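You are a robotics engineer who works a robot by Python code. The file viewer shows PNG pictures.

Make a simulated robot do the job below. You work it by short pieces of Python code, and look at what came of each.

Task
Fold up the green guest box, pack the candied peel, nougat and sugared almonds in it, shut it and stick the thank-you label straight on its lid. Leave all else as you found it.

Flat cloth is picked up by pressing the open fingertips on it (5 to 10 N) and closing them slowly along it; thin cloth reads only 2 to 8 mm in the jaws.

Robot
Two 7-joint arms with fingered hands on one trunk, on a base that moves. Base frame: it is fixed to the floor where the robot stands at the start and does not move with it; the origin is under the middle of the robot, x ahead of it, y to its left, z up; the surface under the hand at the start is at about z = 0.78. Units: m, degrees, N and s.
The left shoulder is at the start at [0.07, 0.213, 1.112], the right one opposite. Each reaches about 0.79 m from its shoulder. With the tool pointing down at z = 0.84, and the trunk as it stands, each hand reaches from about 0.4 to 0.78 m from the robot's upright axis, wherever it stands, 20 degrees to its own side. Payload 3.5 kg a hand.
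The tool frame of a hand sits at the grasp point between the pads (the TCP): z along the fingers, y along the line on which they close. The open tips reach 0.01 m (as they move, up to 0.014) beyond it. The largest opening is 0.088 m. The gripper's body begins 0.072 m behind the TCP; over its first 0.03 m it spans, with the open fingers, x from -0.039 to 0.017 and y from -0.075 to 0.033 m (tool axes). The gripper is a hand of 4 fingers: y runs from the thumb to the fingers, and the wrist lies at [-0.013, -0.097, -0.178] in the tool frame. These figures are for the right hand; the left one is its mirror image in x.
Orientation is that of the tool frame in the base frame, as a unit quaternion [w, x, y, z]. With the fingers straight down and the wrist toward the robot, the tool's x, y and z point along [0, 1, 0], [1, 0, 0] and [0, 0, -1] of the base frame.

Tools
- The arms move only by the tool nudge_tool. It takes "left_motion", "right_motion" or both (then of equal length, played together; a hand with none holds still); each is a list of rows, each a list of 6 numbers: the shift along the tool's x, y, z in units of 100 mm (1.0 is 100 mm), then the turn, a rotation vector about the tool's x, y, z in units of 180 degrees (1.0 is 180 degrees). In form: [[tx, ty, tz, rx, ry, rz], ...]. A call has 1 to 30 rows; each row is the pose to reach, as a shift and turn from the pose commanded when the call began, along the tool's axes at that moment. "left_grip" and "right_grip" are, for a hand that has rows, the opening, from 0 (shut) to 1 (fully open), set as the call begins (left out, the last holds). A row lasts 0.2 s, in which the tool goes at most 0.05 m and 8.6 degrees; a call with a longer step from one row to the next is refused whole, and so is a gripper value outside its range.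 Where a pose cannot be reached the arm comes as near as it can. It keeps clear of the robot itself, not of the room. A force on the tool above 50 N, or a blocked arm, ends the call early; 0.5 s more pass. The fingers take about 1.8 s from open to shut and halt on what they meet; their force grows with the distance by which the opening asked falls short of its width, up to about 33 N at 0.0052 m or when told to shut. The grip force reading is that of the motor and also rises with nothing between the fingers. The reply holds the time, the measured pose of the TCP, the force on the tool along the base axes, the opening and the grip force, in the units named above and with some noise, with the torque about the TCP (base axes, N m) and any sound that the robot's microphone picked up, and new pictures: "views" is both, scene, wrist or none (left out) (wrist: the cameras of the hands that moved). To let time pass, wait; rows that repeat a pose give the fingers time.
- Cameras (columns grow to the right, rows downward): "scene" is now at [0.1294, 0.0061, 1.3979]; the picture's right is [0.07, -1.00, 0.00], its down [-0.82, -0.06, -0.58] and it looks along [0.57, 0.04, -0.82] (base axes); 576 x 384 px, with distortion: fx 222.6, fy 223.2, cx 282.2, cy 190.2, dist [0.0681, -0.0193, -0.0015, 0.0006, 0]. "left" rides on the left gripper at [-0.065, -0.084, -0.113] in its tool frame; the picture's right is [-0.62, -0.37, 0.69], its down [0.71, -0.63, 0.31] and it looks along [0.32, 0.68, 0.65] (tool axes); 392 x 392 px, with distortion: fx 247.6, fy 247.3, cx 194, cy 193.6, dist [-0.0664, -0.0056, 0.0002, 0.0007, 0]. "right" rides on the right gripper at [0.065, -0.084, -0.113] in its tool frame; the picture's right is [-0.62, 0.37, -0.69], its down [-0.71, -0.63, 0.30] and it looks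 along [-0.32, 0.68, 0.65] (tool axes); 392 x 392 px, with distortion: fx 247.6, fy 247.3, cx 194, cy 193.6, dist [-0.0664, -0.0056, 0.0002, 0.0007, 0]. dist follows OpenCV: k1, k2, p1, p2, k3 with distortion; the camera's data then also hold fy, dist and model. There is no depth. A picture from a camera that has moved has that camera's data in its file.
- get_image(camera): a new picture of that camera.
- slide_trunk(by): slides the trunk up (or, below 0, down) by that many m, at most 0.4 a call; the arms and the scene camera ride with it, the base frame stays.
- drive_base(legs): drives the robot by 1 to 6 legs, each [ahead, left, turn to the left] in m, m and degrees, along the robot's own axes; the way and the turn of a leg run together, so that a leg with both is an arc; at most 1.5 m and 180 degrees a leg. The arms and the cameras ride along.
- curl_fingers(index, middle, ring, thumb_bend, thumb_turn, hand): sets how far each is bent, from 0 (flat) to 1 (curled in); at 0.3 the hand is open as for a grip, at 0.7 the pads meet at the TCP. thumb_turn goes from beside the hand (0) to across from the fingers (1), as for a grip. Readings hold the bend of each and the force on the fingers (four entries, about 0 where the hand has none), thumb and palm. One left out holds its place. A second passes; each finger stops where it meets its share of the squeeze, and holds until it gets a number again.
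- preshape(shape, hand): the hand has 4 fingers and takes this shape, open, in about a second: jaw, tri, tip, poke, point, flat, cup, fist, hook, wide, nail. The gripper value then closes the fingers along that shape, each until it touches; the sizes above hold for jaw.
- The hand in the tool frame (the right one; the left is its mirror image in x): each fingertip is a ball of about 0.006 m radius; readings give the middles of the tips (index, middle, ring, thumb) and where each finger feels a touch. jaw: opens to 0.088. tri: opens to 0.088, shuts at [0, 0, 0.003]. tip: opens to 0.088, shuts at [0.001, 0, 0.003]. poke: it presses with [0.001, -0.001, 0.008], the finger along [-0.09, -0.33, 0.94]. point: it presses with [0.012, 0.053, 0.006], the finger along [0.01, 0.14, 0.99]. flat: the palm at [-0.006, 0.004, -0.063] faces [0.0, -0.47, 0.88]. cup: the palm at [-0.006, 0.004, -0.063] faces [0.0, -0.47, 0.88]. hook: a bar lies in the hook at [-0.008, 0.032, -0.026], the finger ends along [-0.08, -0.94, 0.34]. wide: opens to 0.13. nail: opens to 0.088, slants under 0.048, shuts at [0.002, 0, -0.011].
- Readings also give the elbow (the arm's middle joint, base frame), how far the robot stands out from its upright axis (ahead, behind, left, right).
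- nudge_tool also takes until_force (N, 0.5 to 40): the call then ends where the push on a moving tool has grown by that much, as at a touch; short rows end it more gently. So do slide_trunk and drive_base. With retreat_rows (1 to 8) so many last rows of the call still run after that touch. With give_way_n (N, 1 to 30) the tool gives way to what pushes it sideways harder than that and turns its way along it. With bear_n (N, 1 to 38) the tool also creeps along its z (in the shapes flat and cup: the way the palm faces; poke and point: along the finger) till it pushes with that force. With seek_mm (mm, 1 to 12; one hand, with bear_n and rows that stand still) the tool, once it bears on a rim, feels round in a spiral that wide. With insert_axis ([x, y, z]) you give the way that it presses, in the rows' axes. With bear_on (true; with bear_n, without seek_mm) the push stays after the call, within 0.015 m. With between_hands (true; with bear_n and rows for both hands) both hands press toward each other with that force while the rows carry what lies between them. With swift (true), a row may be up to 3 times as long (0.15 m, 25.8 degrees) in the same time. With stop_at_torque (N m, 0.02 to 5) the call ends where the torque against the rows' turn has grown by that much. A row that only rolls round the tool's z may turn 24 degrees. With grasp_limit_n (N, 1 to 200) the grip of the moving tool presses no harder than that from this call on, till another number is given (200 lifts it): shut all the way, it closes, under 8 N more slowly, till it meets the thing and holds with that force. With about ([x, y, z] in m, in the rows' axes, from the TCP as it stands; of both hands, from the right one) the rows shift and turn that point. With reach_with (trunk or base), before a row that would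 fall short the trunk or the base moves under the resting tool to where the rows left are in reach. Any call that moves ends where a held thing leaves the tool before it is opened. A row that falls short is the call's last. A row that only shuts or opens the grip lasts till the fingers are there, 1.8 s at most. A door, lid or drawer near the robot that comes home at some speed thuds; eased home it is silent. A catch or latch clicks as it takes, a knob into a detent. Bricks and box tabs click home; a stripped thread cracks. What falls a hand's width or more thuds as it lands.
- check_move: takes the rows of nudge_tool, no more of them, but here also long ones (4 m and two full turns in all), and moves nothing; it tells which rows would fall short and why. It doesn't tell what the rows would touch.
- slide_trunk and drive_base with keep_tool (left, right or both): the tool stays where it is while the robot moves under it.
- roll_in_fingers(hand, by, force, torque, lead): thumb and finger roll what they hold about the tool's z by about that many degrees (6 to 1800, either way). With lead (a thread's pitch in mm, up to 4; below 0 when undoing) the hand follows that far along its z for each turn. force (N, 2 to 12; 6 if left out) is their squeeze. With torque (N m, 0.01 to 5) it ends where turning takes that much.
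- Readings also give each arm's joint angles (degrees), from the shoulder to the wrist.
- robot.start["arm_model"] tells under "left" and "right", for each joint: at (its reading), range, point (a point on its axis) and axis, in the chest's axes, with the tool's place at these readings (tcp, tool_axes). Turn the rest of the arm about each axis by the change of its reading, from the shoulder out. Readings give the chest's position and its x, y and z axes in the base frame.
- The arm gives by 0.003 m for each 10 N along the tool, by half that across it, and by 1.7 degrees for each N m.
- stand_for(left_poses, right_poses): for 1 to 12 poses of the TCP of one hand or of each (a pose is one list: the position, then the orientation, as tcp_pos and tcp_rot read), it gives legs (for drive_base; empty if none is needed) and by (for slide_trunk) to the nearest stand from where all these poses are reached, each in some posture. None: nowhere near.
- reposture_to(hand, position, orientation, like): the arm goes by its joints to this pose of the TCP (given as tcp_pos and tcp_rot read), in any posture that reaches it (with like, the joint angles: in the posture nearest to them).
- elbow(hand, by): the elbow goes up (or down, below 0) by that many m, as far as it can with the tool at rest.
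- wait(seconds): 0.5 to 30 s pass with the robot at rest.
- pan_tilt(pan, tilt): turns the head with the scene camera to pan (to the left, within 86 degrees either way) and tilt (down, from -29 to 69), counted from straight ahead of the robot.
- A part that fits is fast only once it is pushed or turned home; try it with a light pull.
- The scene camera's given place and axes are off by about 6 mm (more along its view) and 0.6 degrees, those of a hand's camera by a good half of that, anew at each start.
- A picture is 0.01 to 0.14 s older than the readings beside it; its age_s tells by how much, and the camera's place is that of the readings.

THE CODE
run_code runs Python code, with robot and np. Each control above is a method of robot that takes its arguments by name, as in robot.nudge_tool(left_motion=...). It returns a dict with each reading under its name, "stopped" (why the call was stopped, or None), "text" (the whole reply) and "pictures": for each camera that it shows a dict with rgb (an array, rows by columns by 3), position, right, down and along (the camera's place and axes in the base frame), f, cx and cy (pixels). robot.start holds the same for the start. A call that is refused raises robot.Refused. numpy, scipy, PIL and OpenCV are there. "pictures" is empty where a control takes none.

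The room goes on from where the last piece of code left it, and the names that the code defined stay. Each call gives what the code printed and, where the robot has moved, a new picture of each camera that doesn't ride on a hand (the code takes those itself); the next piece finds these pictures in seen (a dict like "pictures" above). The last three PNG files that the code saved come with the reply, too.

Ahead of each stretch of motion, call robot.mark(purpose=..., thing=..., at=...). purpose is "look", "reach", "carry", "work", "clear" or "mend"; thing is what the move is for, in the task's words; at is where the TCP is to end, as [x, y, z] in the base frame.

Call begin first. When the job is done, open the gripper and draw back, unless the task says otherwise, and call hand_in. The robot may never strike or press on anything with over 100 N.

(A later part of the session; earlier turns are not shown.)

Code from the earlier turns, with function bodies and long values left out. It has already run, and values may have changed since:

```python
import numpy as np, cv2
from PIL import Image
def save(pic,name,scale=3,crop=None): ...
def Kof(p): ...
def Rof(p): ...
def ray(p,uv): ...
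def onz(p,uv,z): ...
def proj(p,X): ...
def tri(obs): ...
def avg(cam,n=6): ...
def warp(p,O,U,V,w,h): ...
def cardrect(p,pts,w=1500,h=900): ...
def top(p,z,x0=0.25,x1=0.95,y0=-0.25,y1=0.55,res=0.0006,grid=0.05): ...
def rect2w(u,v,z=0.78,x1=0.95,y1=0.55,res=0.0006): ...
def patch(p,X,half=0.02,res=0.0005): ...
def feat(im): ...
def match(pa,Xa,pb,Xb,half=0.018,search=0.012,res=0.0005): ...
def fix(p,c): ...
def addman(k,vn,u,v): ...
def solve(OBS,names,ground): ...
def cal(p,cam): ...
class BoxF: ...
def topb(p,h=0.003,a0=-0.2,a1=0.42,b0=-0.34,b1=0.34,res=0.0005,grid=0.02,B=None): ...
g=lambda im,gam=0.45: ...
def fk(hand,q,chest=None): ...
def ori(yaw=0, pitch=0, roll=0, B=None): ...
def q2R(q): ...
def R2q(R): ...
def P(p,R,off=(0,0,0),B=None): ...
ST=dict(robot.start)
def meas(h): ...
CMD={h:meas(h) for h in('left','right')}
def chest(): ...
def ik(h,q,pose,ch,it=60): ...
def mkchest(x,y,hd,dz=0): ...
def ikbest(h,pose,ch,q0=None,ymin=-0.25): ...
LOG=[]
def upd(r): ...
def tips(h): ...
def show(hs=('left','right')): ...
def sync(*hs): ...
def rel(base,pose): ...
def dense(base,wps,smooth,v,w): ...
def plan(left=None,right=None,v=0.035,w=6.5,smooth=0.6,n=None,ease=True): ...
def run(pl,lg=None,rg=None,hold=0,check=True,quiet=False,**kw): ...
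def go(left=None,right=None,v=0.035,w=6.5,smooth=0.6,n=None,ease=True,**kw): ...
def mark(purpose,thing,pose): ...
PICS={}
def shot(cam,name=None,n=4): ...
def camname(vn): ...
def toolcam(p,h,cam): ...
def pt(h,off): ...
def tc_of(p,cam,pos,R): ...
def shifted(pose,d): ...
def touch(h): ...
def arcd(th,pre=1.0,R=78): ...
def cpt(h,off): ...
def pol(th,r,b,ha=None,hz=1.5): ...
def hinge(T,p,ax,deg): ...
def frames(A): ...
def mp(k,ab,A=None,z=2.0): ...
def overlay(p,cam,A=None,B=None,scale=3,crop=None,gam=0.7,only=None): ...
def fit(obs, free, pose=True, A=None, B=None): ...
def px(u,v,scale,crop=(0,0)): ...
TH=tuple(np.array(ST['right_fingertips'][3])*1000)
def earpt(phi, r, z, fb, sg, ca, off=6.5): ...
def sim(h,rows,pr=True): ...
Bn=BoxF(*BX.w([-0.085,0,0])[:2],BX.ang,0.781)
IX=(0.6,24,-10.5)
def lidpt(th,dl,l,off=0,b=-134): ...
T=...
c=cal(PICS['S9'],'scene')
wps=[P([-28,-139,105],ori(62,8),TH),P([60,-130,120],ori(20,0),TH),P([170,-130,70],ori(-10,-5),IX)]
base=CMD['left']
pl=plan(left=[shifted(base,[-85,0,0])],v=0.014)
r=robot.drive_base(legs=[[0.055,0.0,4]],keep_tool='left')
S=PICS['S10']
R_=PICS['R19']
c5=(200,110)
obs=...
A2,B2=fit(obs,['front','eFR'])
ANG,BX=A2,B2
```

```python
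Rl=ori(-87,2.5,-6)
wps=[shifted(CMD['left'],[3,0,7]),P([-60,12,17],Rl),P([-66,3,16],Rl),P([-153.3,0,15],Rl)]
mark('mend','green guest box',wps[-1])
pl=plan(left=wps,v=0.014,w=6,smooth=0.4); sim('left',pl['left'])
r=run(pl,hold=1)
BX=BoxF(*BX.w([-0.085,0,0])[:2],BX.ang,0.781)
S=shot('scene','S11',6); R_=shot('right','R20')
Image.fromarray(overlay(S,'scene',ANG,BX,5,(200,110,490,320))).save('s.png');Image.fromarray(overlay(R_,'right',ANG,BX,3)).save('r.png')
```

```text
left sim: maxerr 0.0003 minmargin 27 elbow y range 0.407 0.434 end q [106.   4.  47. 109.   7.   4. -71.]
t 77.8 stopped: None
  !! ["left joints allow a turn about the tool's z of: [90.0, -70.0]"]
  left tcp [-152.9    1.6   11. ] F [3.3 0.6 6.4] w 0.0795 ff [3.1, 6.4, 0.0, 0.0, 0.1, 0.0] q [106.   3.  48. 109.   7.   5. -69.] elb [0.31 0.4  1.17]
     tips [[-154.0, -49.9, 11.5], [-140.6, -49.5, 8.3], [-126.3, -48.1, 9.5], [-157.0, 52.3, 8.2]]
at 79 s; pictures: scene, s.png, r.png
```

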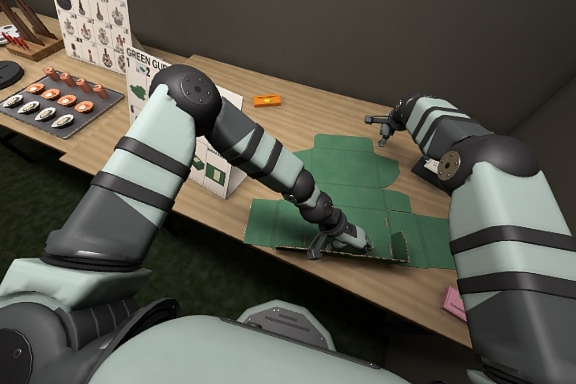

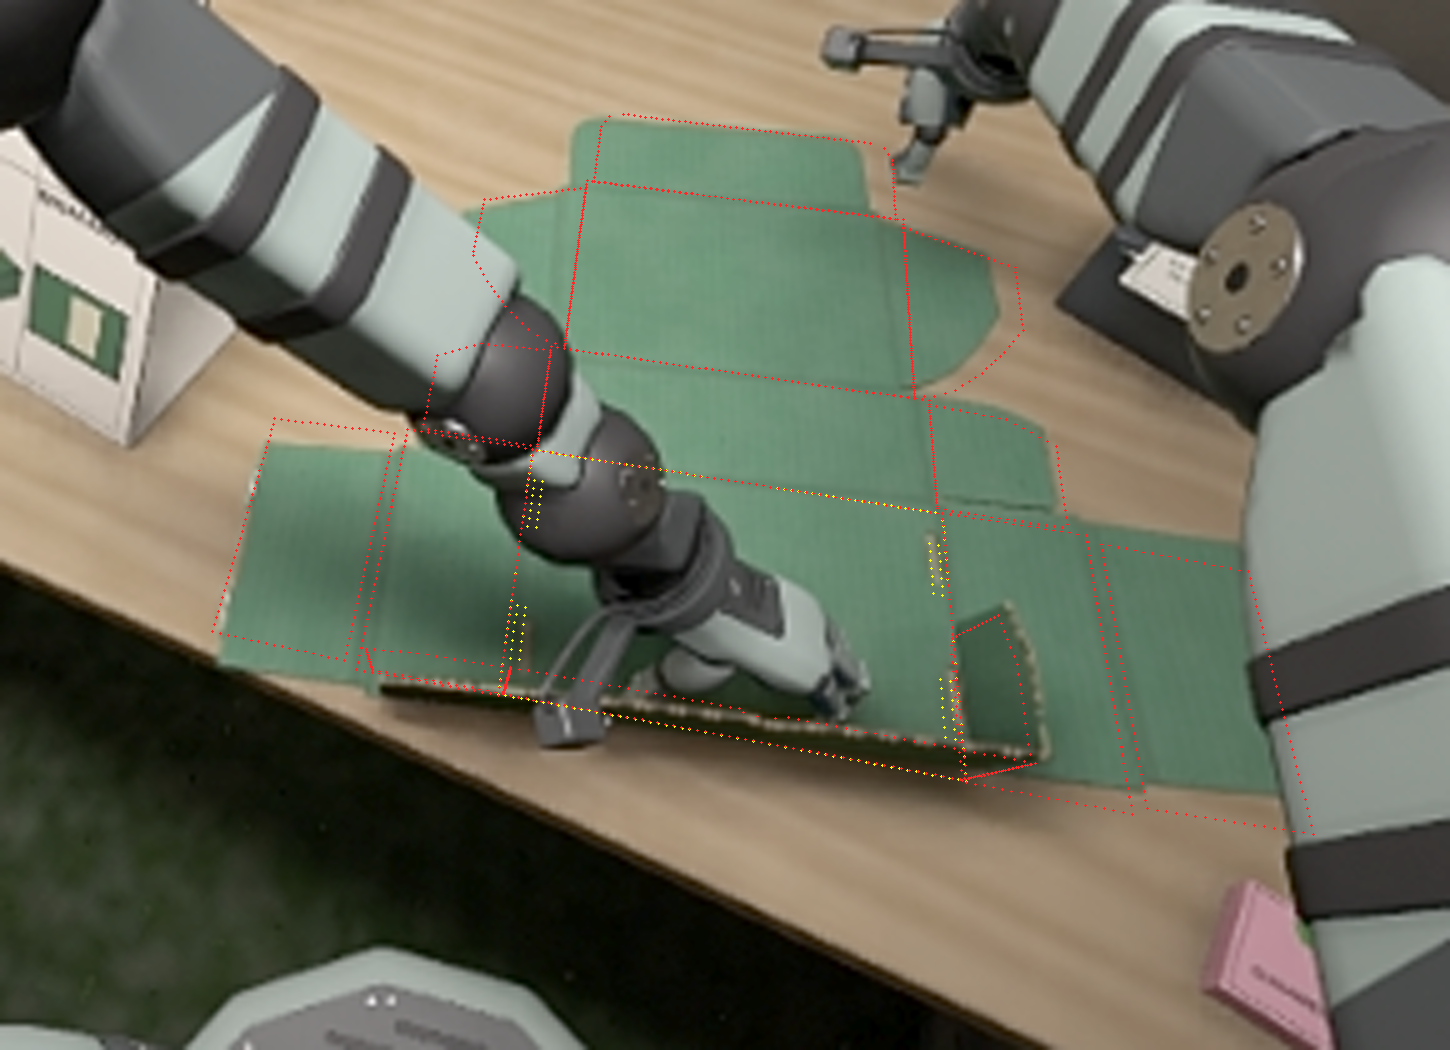

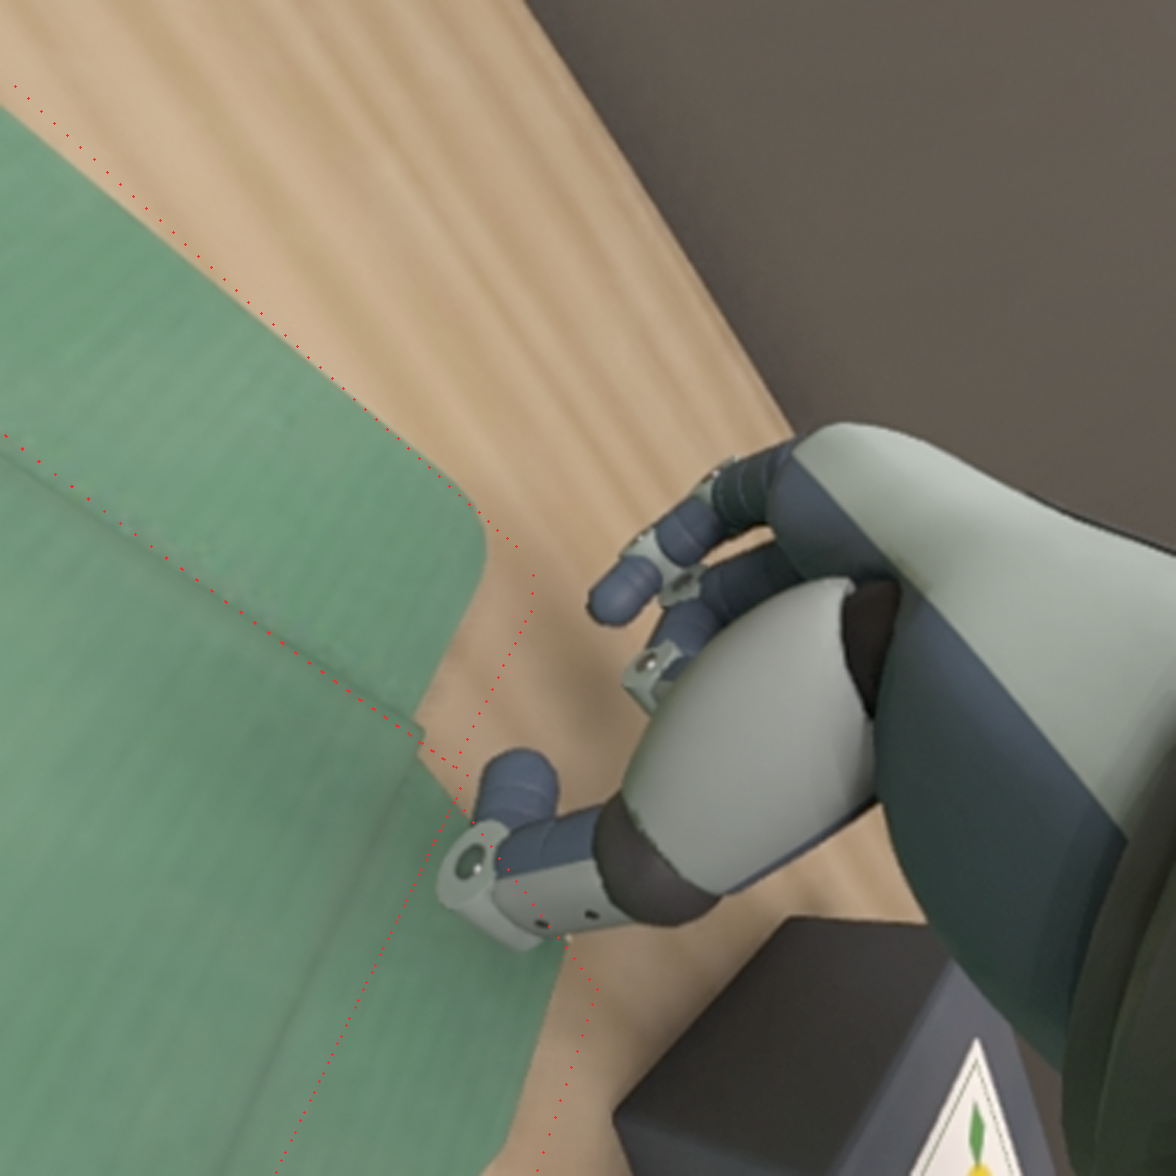

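```python
def cmdest(h):
    p,R=meas(h); F=np.array(ST[h+'_ft_force'])
    if np.linalg.norm(F)<1.8: return p,R
    f=R.T@F; return p-R@(f*np.array([.00015,.00015,.0003])),R
def sync(*hs):
    for h in hs or('left','right'): CMD[h]=cmdest(h)
def run(pl,lg=None,rg=None,hold=0,check=True,quiet=False,**kw):
    pl={h:list(x)+[x[-1]]*hold for h,x in pl.items()}
    N=len(next(iter(pl.values())))
    for i in range(0,N,30):
        a={h+'_motion':[[float(round(z,6)) for z in rel(CMD[h],p)] for p in x[i:i+30]] for h,x in pl.items()}
        if check:
            t=robot.check_move(**a)['text']
            if 'every row is in reach' not in t: raise RuntimeError(t)
        if lg is not None and i==0: a['left_grip']=lg
        if rg is not None and i==0: a['right_grip']=rg
        r=robot.nudge_tool(**a,**kw); upd(r)
        for h,x in pl.items():
            CMD[h]=x[i:i+30][-1]
            if r['stopped'] or 'bear_n' in kw or 'give_way_n' in kw: sync(h)
        if r['stopped']: break
    if not quiet: show(list(pl))
    return r
def show(hs=('left','right')):
    print('t',ST['time_s'],'stopped:',ST['stopped'])
    known=('time_s','left_','right_','trunk travel','robot x','stands out','chest ','head pan','left joints','right joints')
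    ex=[l for l in ST['text'].split('\n') if not l.startswith(known)]
    if ex: print('  !!',ex)
    for h in hs:
        mf=LOG[-1].get(h+'_mean force')
        print(' ',h,'tcp',(BX.b(ST[h+'_tcp_pos'])*1000).round(1),'err',((meas(h)[0]-CMD[h][0])@BX.R*1000).round(1),'F',(np.array(ST[h+'_ft_force'])@BX.R).round(1),'mF',None if mf is None else (np.array(mf)@BX.R).round(2),'w',ST[h+'_grip_width'],'ff',ST[h+'_finger forces'],'q',np.round(ST[h+'_joint angles']),'elb',np.round(ST[h+'_elbow'],2))
        print('     tips',(BX.b(tips(h))*1000).round(1).tolist(),'touch',touch(h))
S=PICS['S11'];R_=PICS['R20']
obs=[(R_,'right','lid',(305,-109),px(425,731,3)),(R_,'right','wingR',(274,-179),px(572,938,3)),(R_,'right','wingR',(222,-179),px(508,1138,3)),
(S,'scene','s2L',(-70.5,281),px(218,661,5,c5)),(S,'scene','s2L',(70.5,281),px(263,443,5,c5)),(S,'scene','wingR',(274,-179),px(989,254,5,c5)),
(S,'scene','front',(-155,-117.5),px(1046,755,5,c5)),(S,'scene','eFL',(-136,189),px(381,686,5,c5)),(S,'scene','eFR',(-136,-189),px(1008,604,5,c5))]
ANG,BX=fit(obs,['front','eFR'])
sync('left')
mark('work','green guest box floor',CMD['left'])
r=run({'left':[CMD['left']]*4},bear_n=14,bear_on=True)
INAIL=(0.6,21,-4.8)
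Rw=ori(-18,-8)
wps=[P([312,-134,40],Rw,INAIL),P([300,-137.5,12],Rw,INAIL)]
mark('reach','green guest box lid wing',wps[-1])
pl=plan(right=wps,v=0.025); sim('right',pl['right']); r=run(pl,hold=1)
R_=shot('right','R21'); Image.fromarray(overlay(R_,'right',ANG,BX,3)).save('r.png')
Image.fromarray(topb(cal(R_,'right'),0.002,0.2,0.36,-0.22,-0.04,0.0002,0.01)).save('t0.png')
```

```text
fit {'front': np.float64(80.4), 'eFR': np.float64(91.7)} dpose [-2.1 -1.8  3.6] res [0.9 0.3 0.7 1.3 0.3 0.1 0.8 1.2 0.8]
t 80.9 stopped: None
  left tcp [-66.7   6.6   9.4] err [0.6 0.5 3.6] F [ 2.6  2.5 11.8] mF [ 2.99  1.55 12.11] w 0.0781 ff [3.6, 9.5, 0.0, 0.0, 1.7, 0.0] q [106.   3.  47. 109.   7.   5. -70.] elb [0.31 0.41 1.17]
     tips [[-72.4, -34.0, 7.6], [-57.2, -43.3, 7.8], [-43.3, -44.6, 8.2], [-67.2, 57.0, 7.0]] touch [[-74.7, -36.7, 4.9], [-54.1, -45.6, 0.5], None, [-66.6, 58.5, 1.6]]
right sim: maxerr 0.0002 minmargin 20 elbow y range 0.003 0.011 end q [ 94.  -2.   4.  35.  11. -30.   3.]
t 82.6 stopped: None
  right tcp [ 280.4 -130.5   10.2] err [1.  0.9 0. ] F [0.5 0.  1.1] mF None w 0.0373 ff [0.0, 0.0, 0.0, 0.0, 0.1, 0.0] q [ 96.  -1.   4.  37.  11. -29.   3.] elb [0.38 0.   1.11]
     tips [[304.6, -137.6, 17.3], [280.2, -137.7, 49.6], [273.7, -150.6, 55.8], [258.1, -123.0, 26.0]] touch None
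at 83 s; pictures: scene, r.png, t0.png
```

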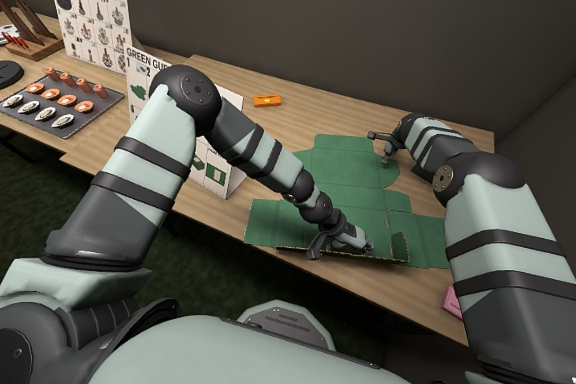

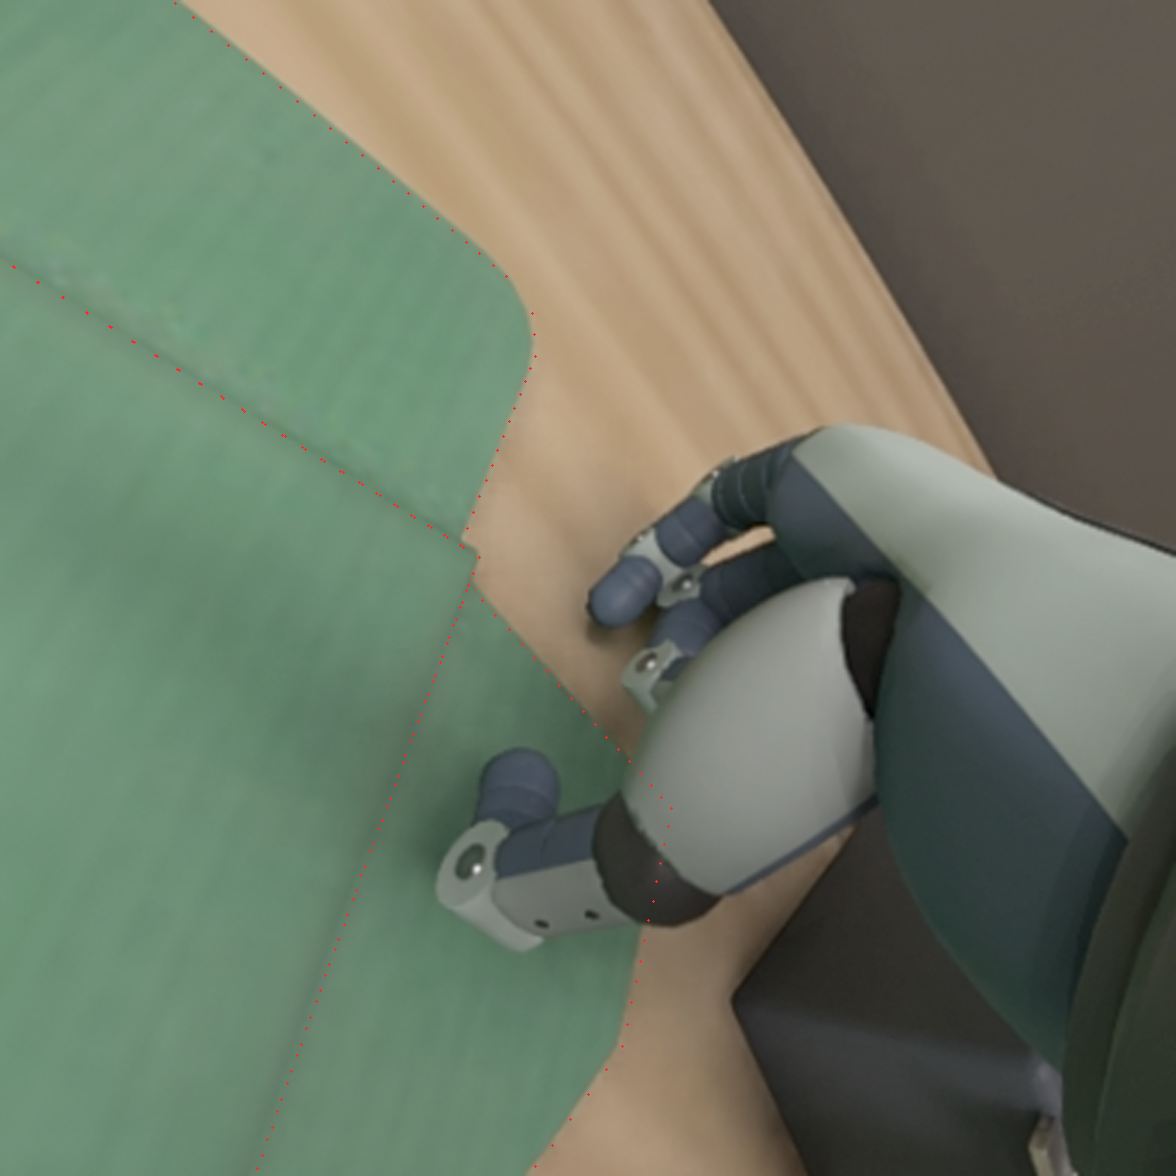

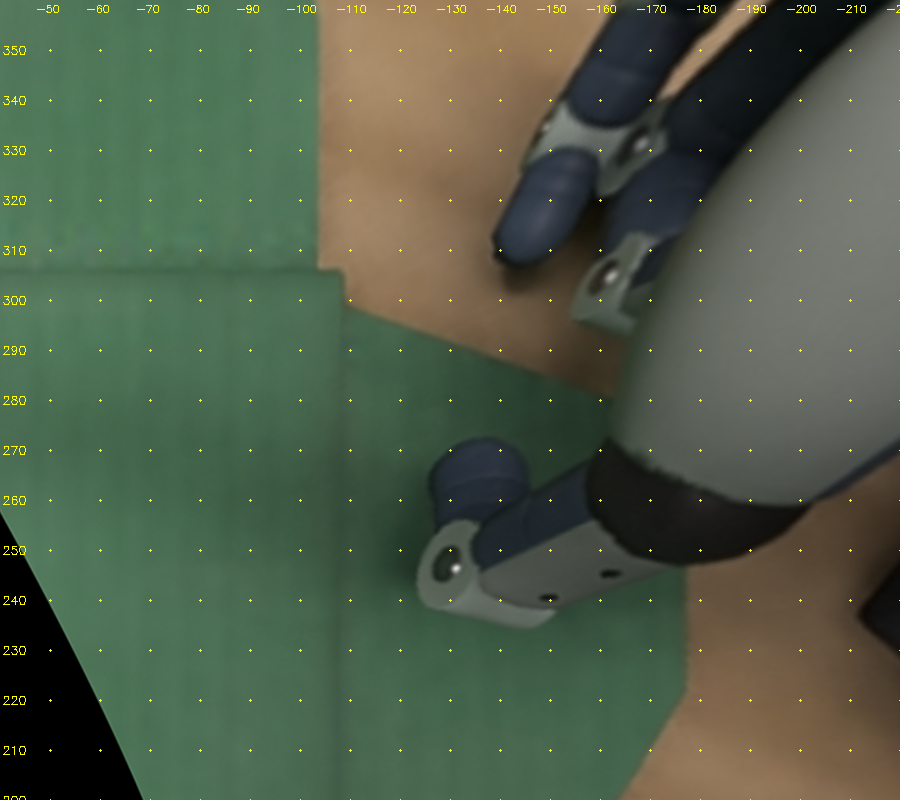

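```python
nd=np.array([-0.95,0.31,0])
base=CMD['right']
mark('reach','green guest box lid wing',shifted(base,nd*3+[0,0,-11]))
r=run({'right':[shifted(base,nd*2+[0,0,-6]),shifted(base,nd*3+[0,0,-10.5])]},quiet=True)
r=run({'right':[CMD['right']]*4},bear_n=2.5)
base=CMD['right']
mark('work','green guest box lid wing',shifted(base,nd*10))
r=run({'right':[shifted(base,nd*d) for d in (2.5,5,7,8.5,10)]},hold=2,bear_n=2.5)
print(ST['right_fingertips'],ST.get('right_touch'),ST['left_mean force'])
R_=shot('right','R22')
Image.fromarray(topb(cal(R_,'right'),0.002,0.2,0.36,-0.22,-0.04,0.0002,0.01)).save('t0.png')
```

```text
t 86.0 stopped: None
  right tcp [ 276.5 -130.9   -1.1] err [ 0.2 -0.1  1. ] F [ 0.6 -0.4  3.3] mF [ 0.07 -0.03  1.16] w 0.0373 ff [2.6, 0.0, 0.1, 0.0, 0.0, 0.0] q [ 94.  -1.   4.  37.  11. -28.   3.] elb [0.39 0.   1.1 ]
     tips [[301.1, -137.3, 6.7], [276.2, -138.0, 38.3], [269.7, -150.9, 44.5], [254.2, -123.3, 14.6]] touch [[298.6, -134.0, -0.5], None, None, None]
t 88.1 stopped: None
  right tcp [ 268.2 -129.2   -1.4] err [ 0.3 -0.1  0.8] F [ 2.  -0.4  2.4] mF [ 2.28 -0.2   2.27] w 0.0378 ff [3.5, 0.0, 0.1, 0.1, 0.1, 0.1] q [ 98.  -1.   5.  44.  11. -24.   4.] elb [0.39 0.   1.12]
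     tips [[293.0, -137.2, 5.2], [267.9, -136.3, 38.0], [261.4, -149.2, 44.2], [245.9, -121.6, 14.3]] touch [[290.7, -134.0, 1.2], None, None, None]
[[-0.0001, 0.0249, -0.0101], [-0.0069, -0.0035, -0.0393], [-0.0212, -0.0066, -0.0451], [0.0004, -0.0255, -0.0124]] [[0.0022, 0.0223, -0.0057], None, None, None] [1.6, 3.19, 14.72]
at 89 s; pictures: scene, t0.png
```

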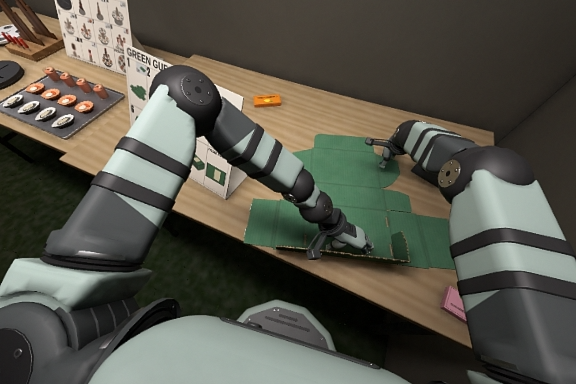

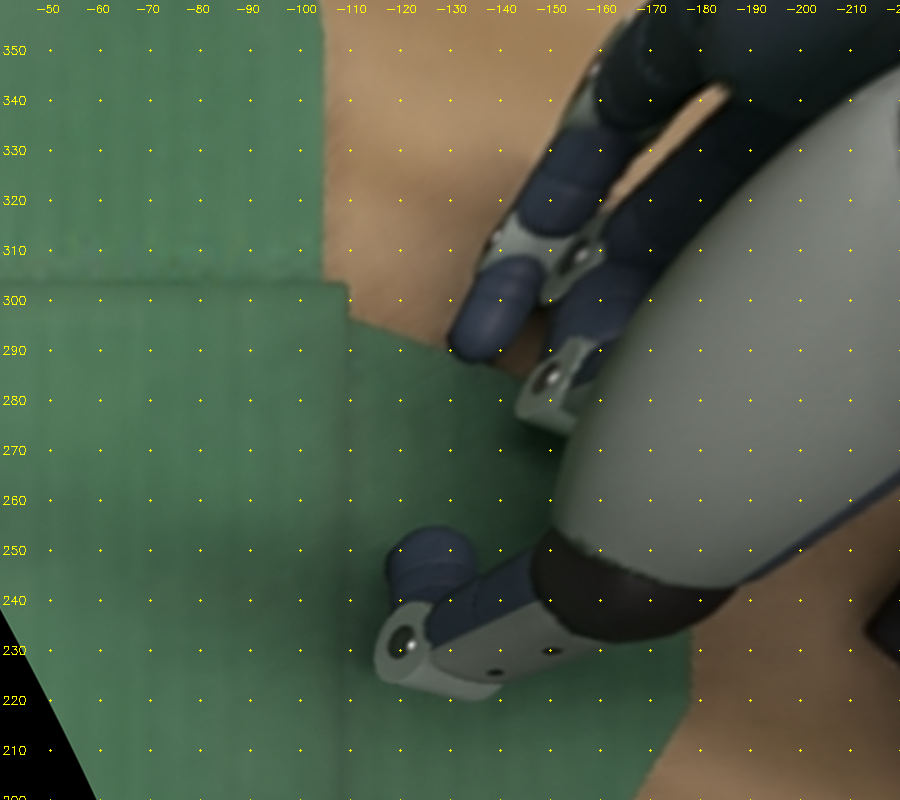

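```python
base=CMD['right']; n0=cpt('right',INAIL); print(n0)
def backarc(te,shr,R0=213): t=np.radians(te); return np.array([(R0-shr)*np.cos(t)-R0,0,(R0-shr)*np.sin(t)])
rows=[P(n0+backarc(te,s_)+[0,0.3*min(s_,2.5),0],ori(-18,p),INAIL) for te,s_,p in((0,1.2,-8),(0.2,2.2,-8),(0.7,2.5,-8),(1.6,2.5,-8),(3,2.6,-8),(5,2.8,-7),(7.5,3,-6),(10,3.2,-5))]
mark('work','green guest box back wall',rows[-1])
r=run({'right':rows},hold=2); print(ST['right_fingertips'],ST['left_mean force'])
R_=shot('right','R23'); save(g(R_['rgb'],0.7),'r.png',3)
```

```text
[ 2.88520941e+02 -1.35051694e+02 -2.42323278e-01]
t 91.4 stopped: None
  right tcp [ 261.2 -128.4   35.6] err [-0.4 -0.1  2.4] F [ 6.4 -1.9  1.1] mF [ 6.07 -2.26  0.12] w 0.0381 ff [6.1, 0.1, 0.0, 0.1, 0.0, 0.0] q [107.  -1.   6.  57.  13. -18.   4.] elb [ 0.38 -0.    1.17]
     tips [[286.4, -135.7, 44.4], [259.3, -134.9, 75.1], [252.4, -147.6, 81.2], [238.4, -120.3, 50.3]] touch [[281.0, -136.7, 38.3], None, None, None]
[[0.001, 0.0252, -0.0112], [-0.0069, -0.0035, -0.0393], [-0.0212, -0.0066, -0.0451], [0.0004, -0.0255, -0.0124]] [-1.6, 1.85, 14.25]
at 92 s; pictures: scene, r.png
```

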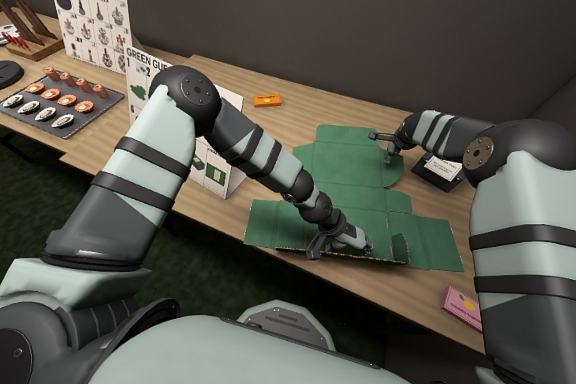

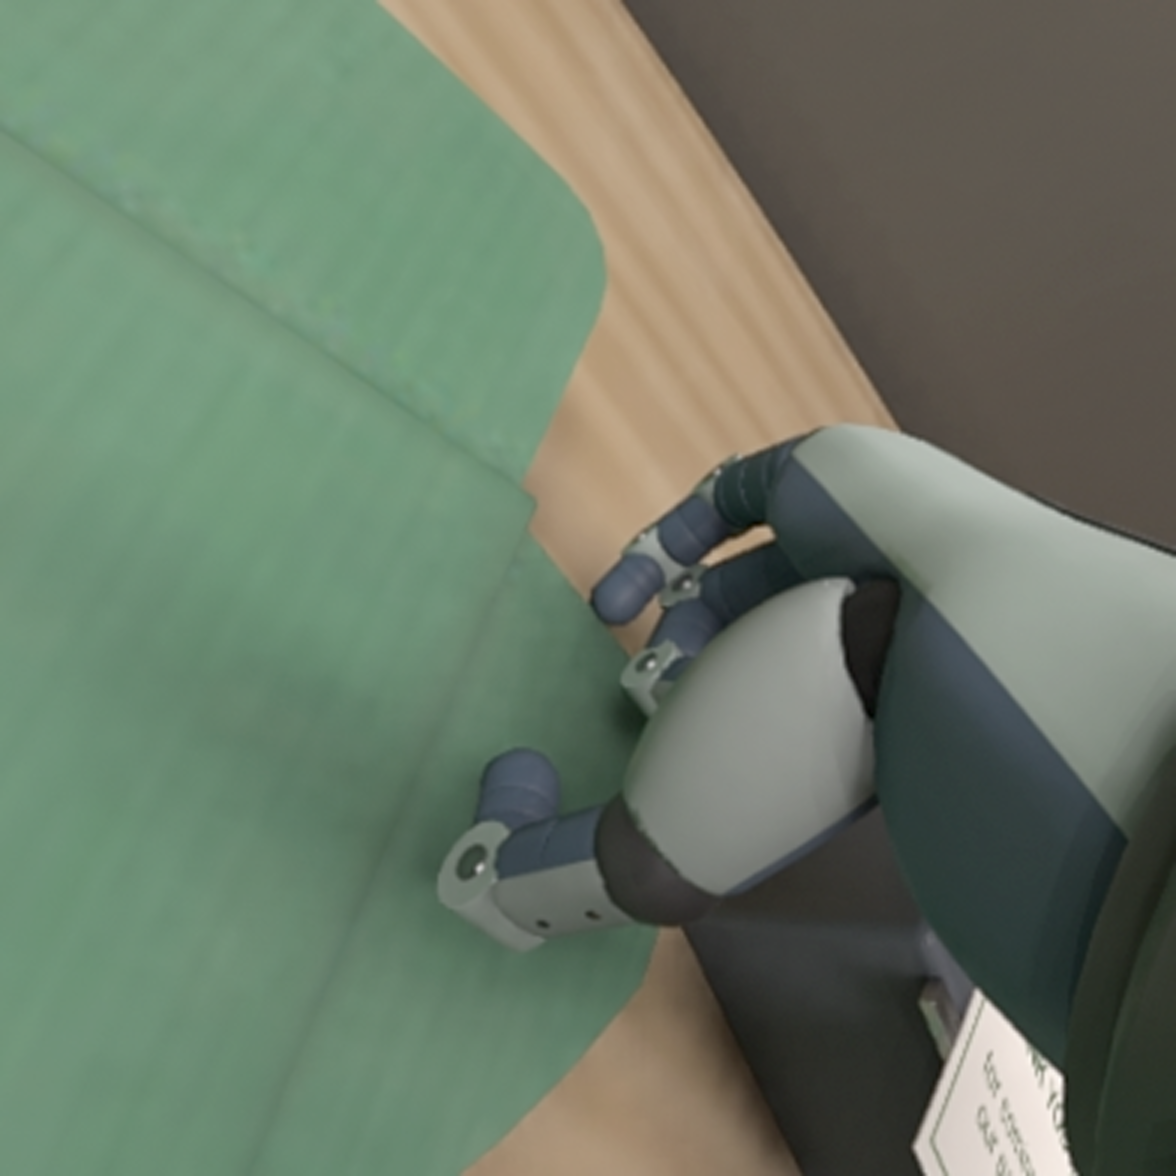

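```python
def rad():
    F=np.array(ST['right_mean force'])@BX.R; c=BX.b(tips('right')[0])*1000; t=np.arctan2(c[2]-1.5,c[0]-77)
    print('ball r %.1f ang %.1f radial %.1f tang %.2f lat %.1f'%(np.hypot(c[2]-1.5,c[0]-77),np.degrees(t),F[0]*np.cos(t)+F[2]*np.sin(t),-F[0]*np.sin(t)+F[2]*np.cos(t),F[1]))
rows=[P(n0+backarc(te,s_)+[0,0.8+0.04*(te-10),0],ori(-18,p),INAIL) for te,s_,p in((12.5,3.3,-3),(17,3.8,1),(22,4.4,5),(27,5,9),(32,5.5,13))]
mark('work','green guest box back wall',rows[-1]); sim('right',rows)
r=run({'right':rows},hold=2); rad()
R_=shot('right','R24'); save(g(R_['rgb'],0.7),'r.png',3)
```

```text
right sim: maxerr 0.0003 minmargin 22 elbow y range -0.007 -0.003 end q [124.  -1.   7.  88.  15.  13.   9.]
t 94.8 stopped: None
  right tcp [ 233.3 -127.4  100. ] err [ 0.5  0.6 -0.3] F [-0.1 -0.8 -0.1] mF [ 0.26 -0.1   0.08] w 0.037 ff [0.0, 0.1, 0.0, 0.0, 0.0, 0.0] q [124.  -1.   7.  88.  16.  13.  10.] elb [ 0.35 -0.    1.26]
     tips [[253.6, -133.5, 115.4], [219.7, -130.1, 137.6], [211.1, -142.3, 142.5], [207.2, -118.3, 106.4]] touch None
ball r 210.1 ang 32.8 radial 0.3 tang -0.07 lat -0.1
at 96 s; pictures: scene, r.png
```

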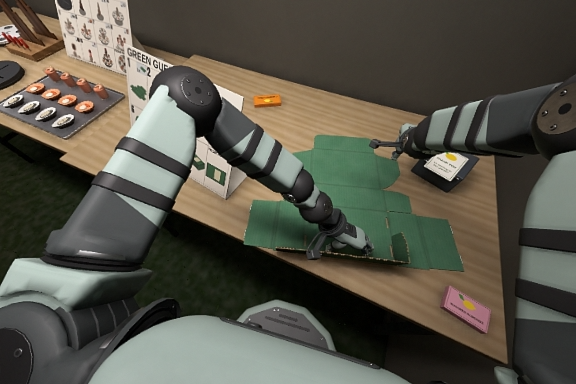

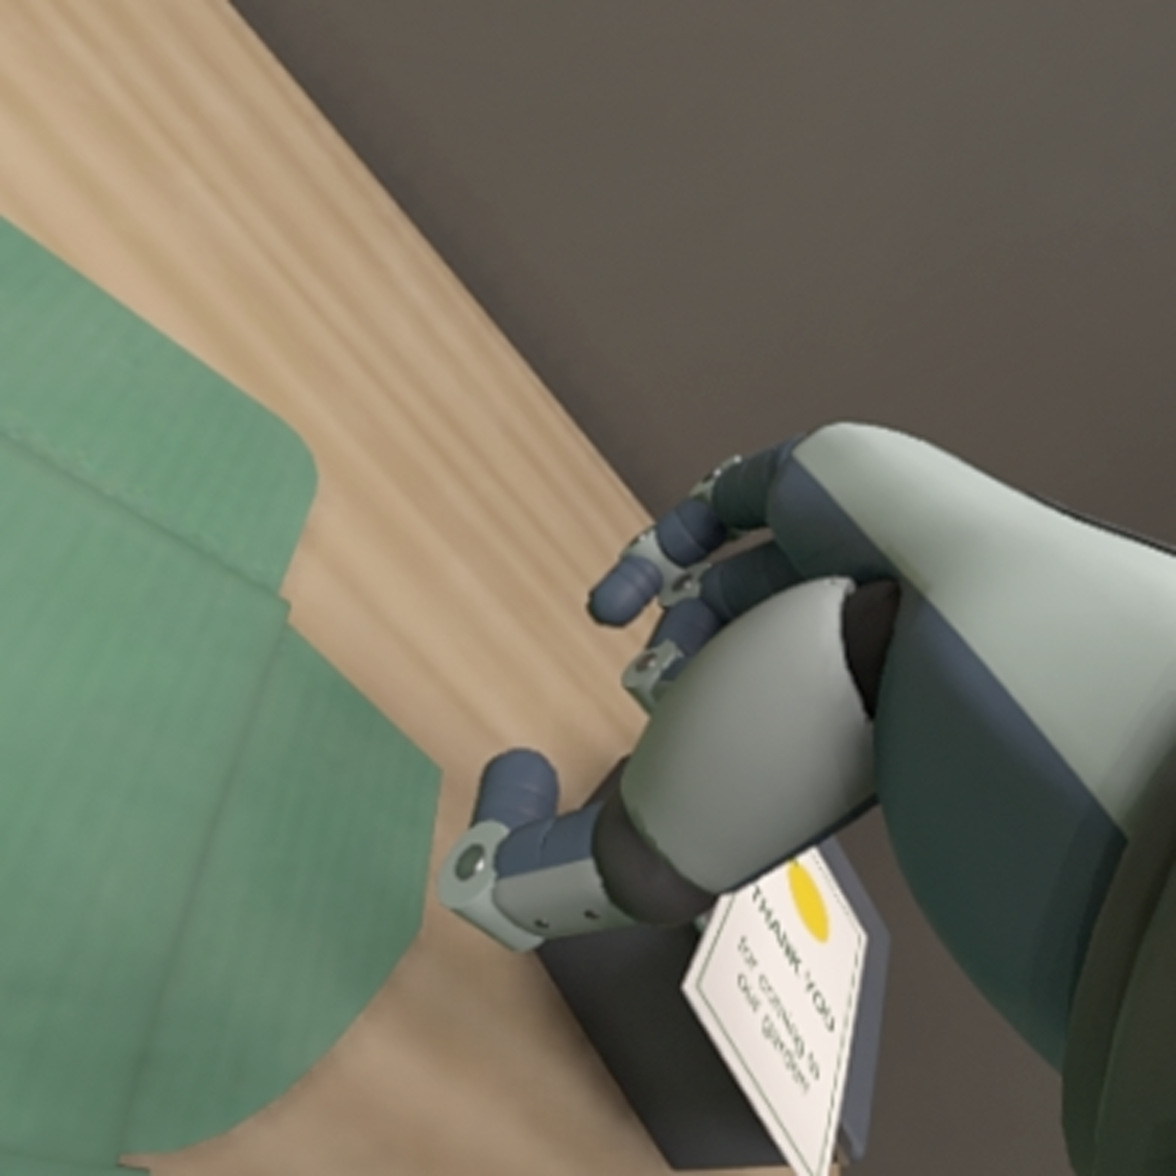

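```python
R_=shot('right','R24',10); S=shot('scene','S12',8)
Image.fromarray(overlay(R_,'right',ANG,BX,4,(0,60,260,392))).save('r.png'); Image.fromarray(overlay(S,'scene',ANG,BX,6,(230,120,480,280))).save('s.png')
Image.fromarray(np.hstack([topb(cal(p,c_),0.002,0.14,0.40,-0.2,-0.04,0.00025,0.01) for p,c_ in((R_,'right'),(PICS['R21'],'right'))])).save('t0.png')
```

```text
at 100 s; pictures: r.png, s.png, t0.png
```

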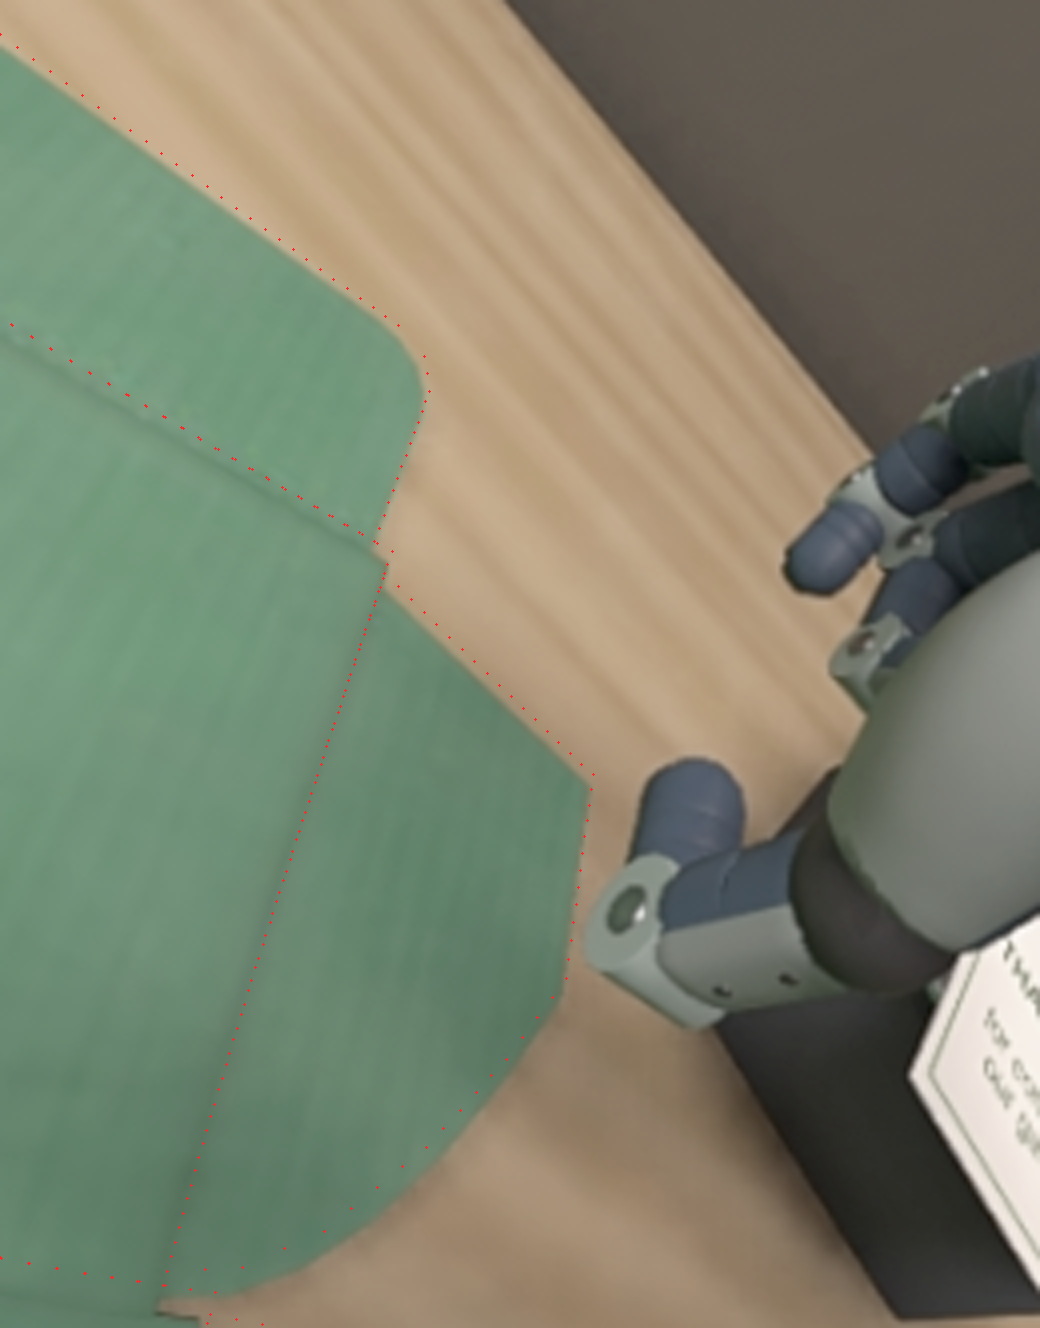

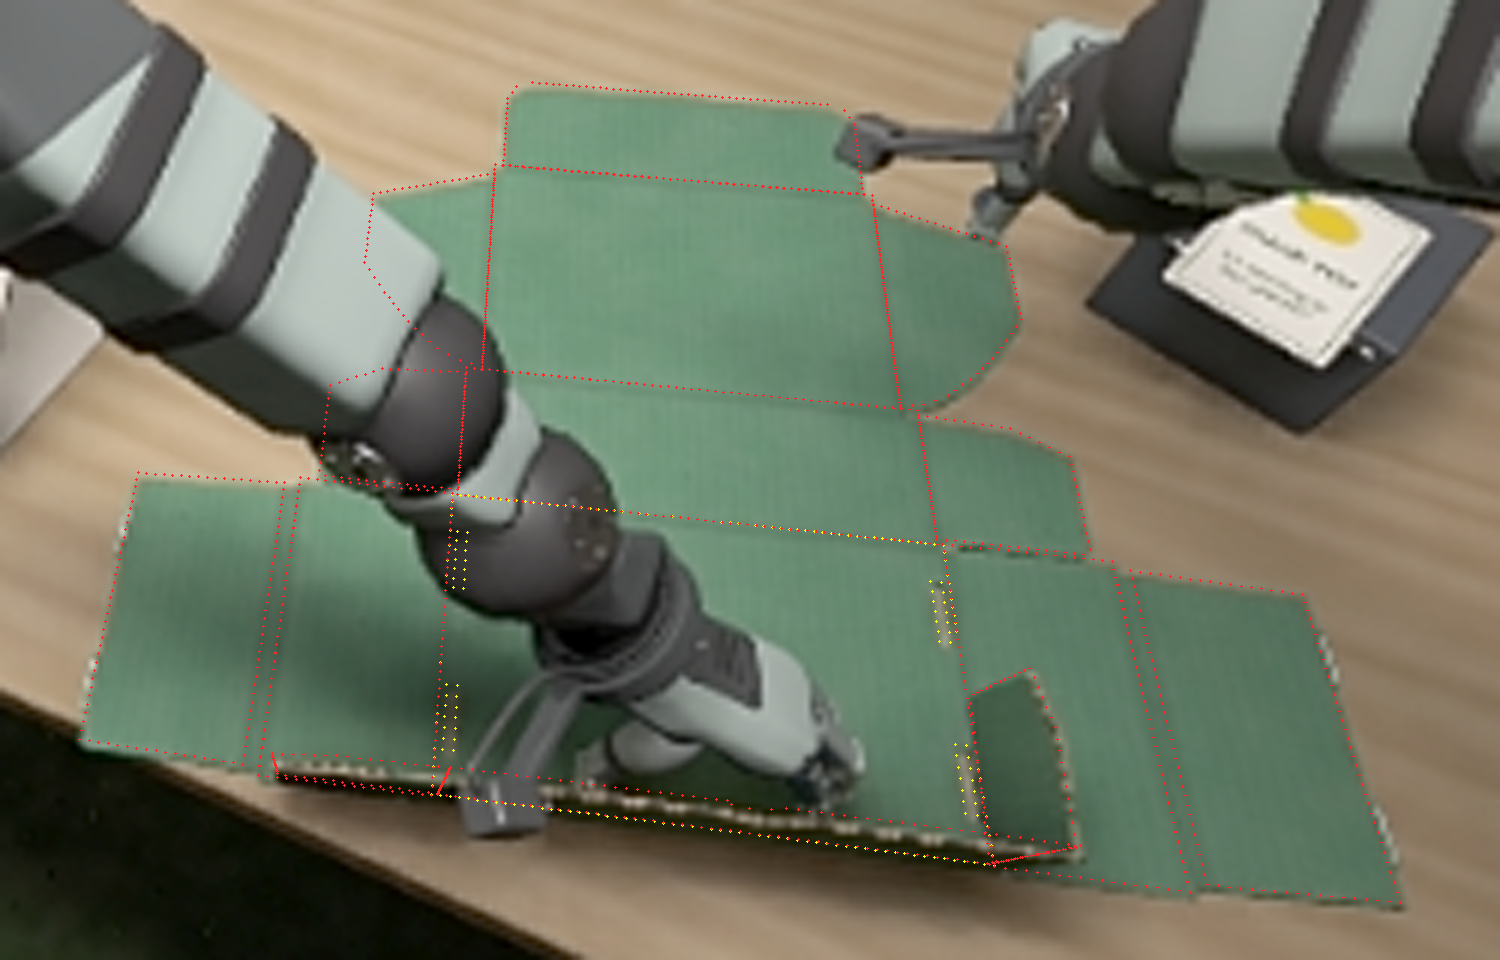

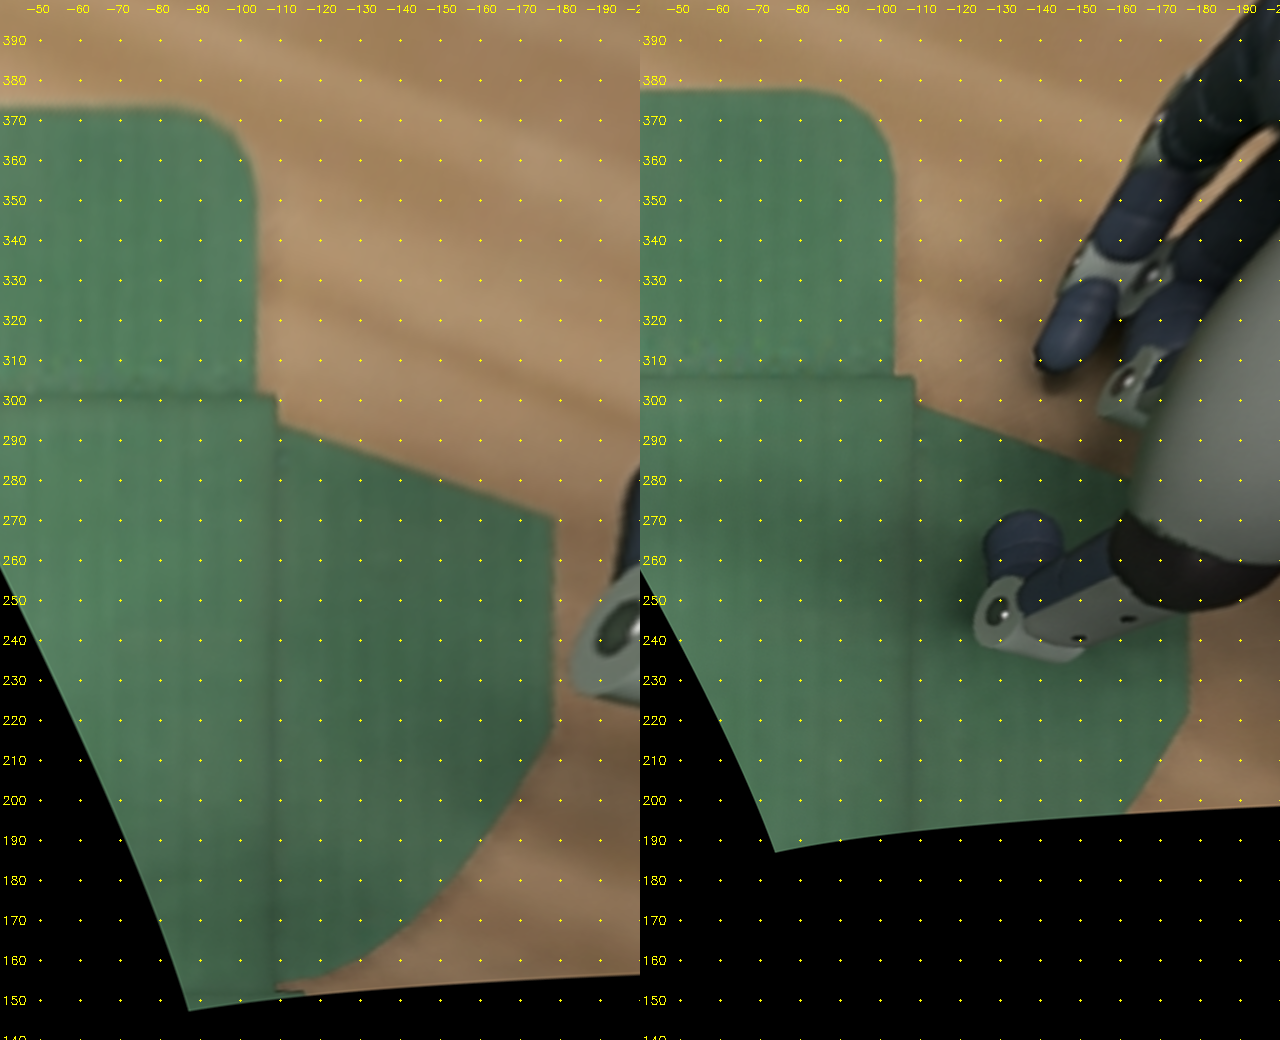

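```python
BX=BoxF(*BX.w([-0.0042,-0.0003,0])[:2],BX.ang,0.781)
mark('mend','green guest box lid wing',P([300,-128,10],ori(-18,-3),INAIL))
r=robot.curl_fingers(middle=0.0,hand='right'); upd(r); print(ST['right_fingertips'],ST['right_bend'],ST['right_shape'])
show()
save(g(shot('right','R25')['rgb'],0.7),'r.png',3)
```

```text
[[0.0015, 0.0256, -0.0106], [-0.0087, 0.0169, -0.0107], [-0.0212, -0.0066, -0.0451], [0.0004, -0.0255, -0.0124]] [0.6, 0.71, 0.95, 0.41, 1.0] fingers
t 101.5 stopped: None
  left tcp [-64.9   6.8  10.7] err [-1.7  0.4  4.9] F [-0.1  1.9 14.1] mF [-0.59  1.93 14.29] w 0.0761 ff [0.0, 10.8, 0.0, 0.0, 3.4, 0.0] q [106.   3.  47. 109.   7.   4. -70.] elb [0.31 0.41 1.17]
     tips [[-70.0, -43.2, 11.5], [-55.8, -43.2, 9.0], [-41.9, -44.6, 9.4], [-65.1, 53.0, 8.9]] touch [None, [-52.5, -45.6, 1.9], None, [-61.8, 56.7, 1.0]]
  right tcp [ 237.3 -127.1   99.8] err [ 0.2  0.5 -0.5] F [ 0.4 -0.1  0. ] mF [ 0.23 -0.08  0.15] w 0.0356 ff [0.1, 0.1, 0.0, 0.0, 0.0, 0.0] q [124.  -1.   7.  89.  16.  13.  10.] elb [ 0.35 -0.    1.26]
     tips [[259.3, -132.7, 115.8], [248.0, -139.8, 114.0], [215.1, -142.0, 142.3], [211.2, -118.1, 106.2]] touch None
at 102 s; pictures: scene, r.png
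```

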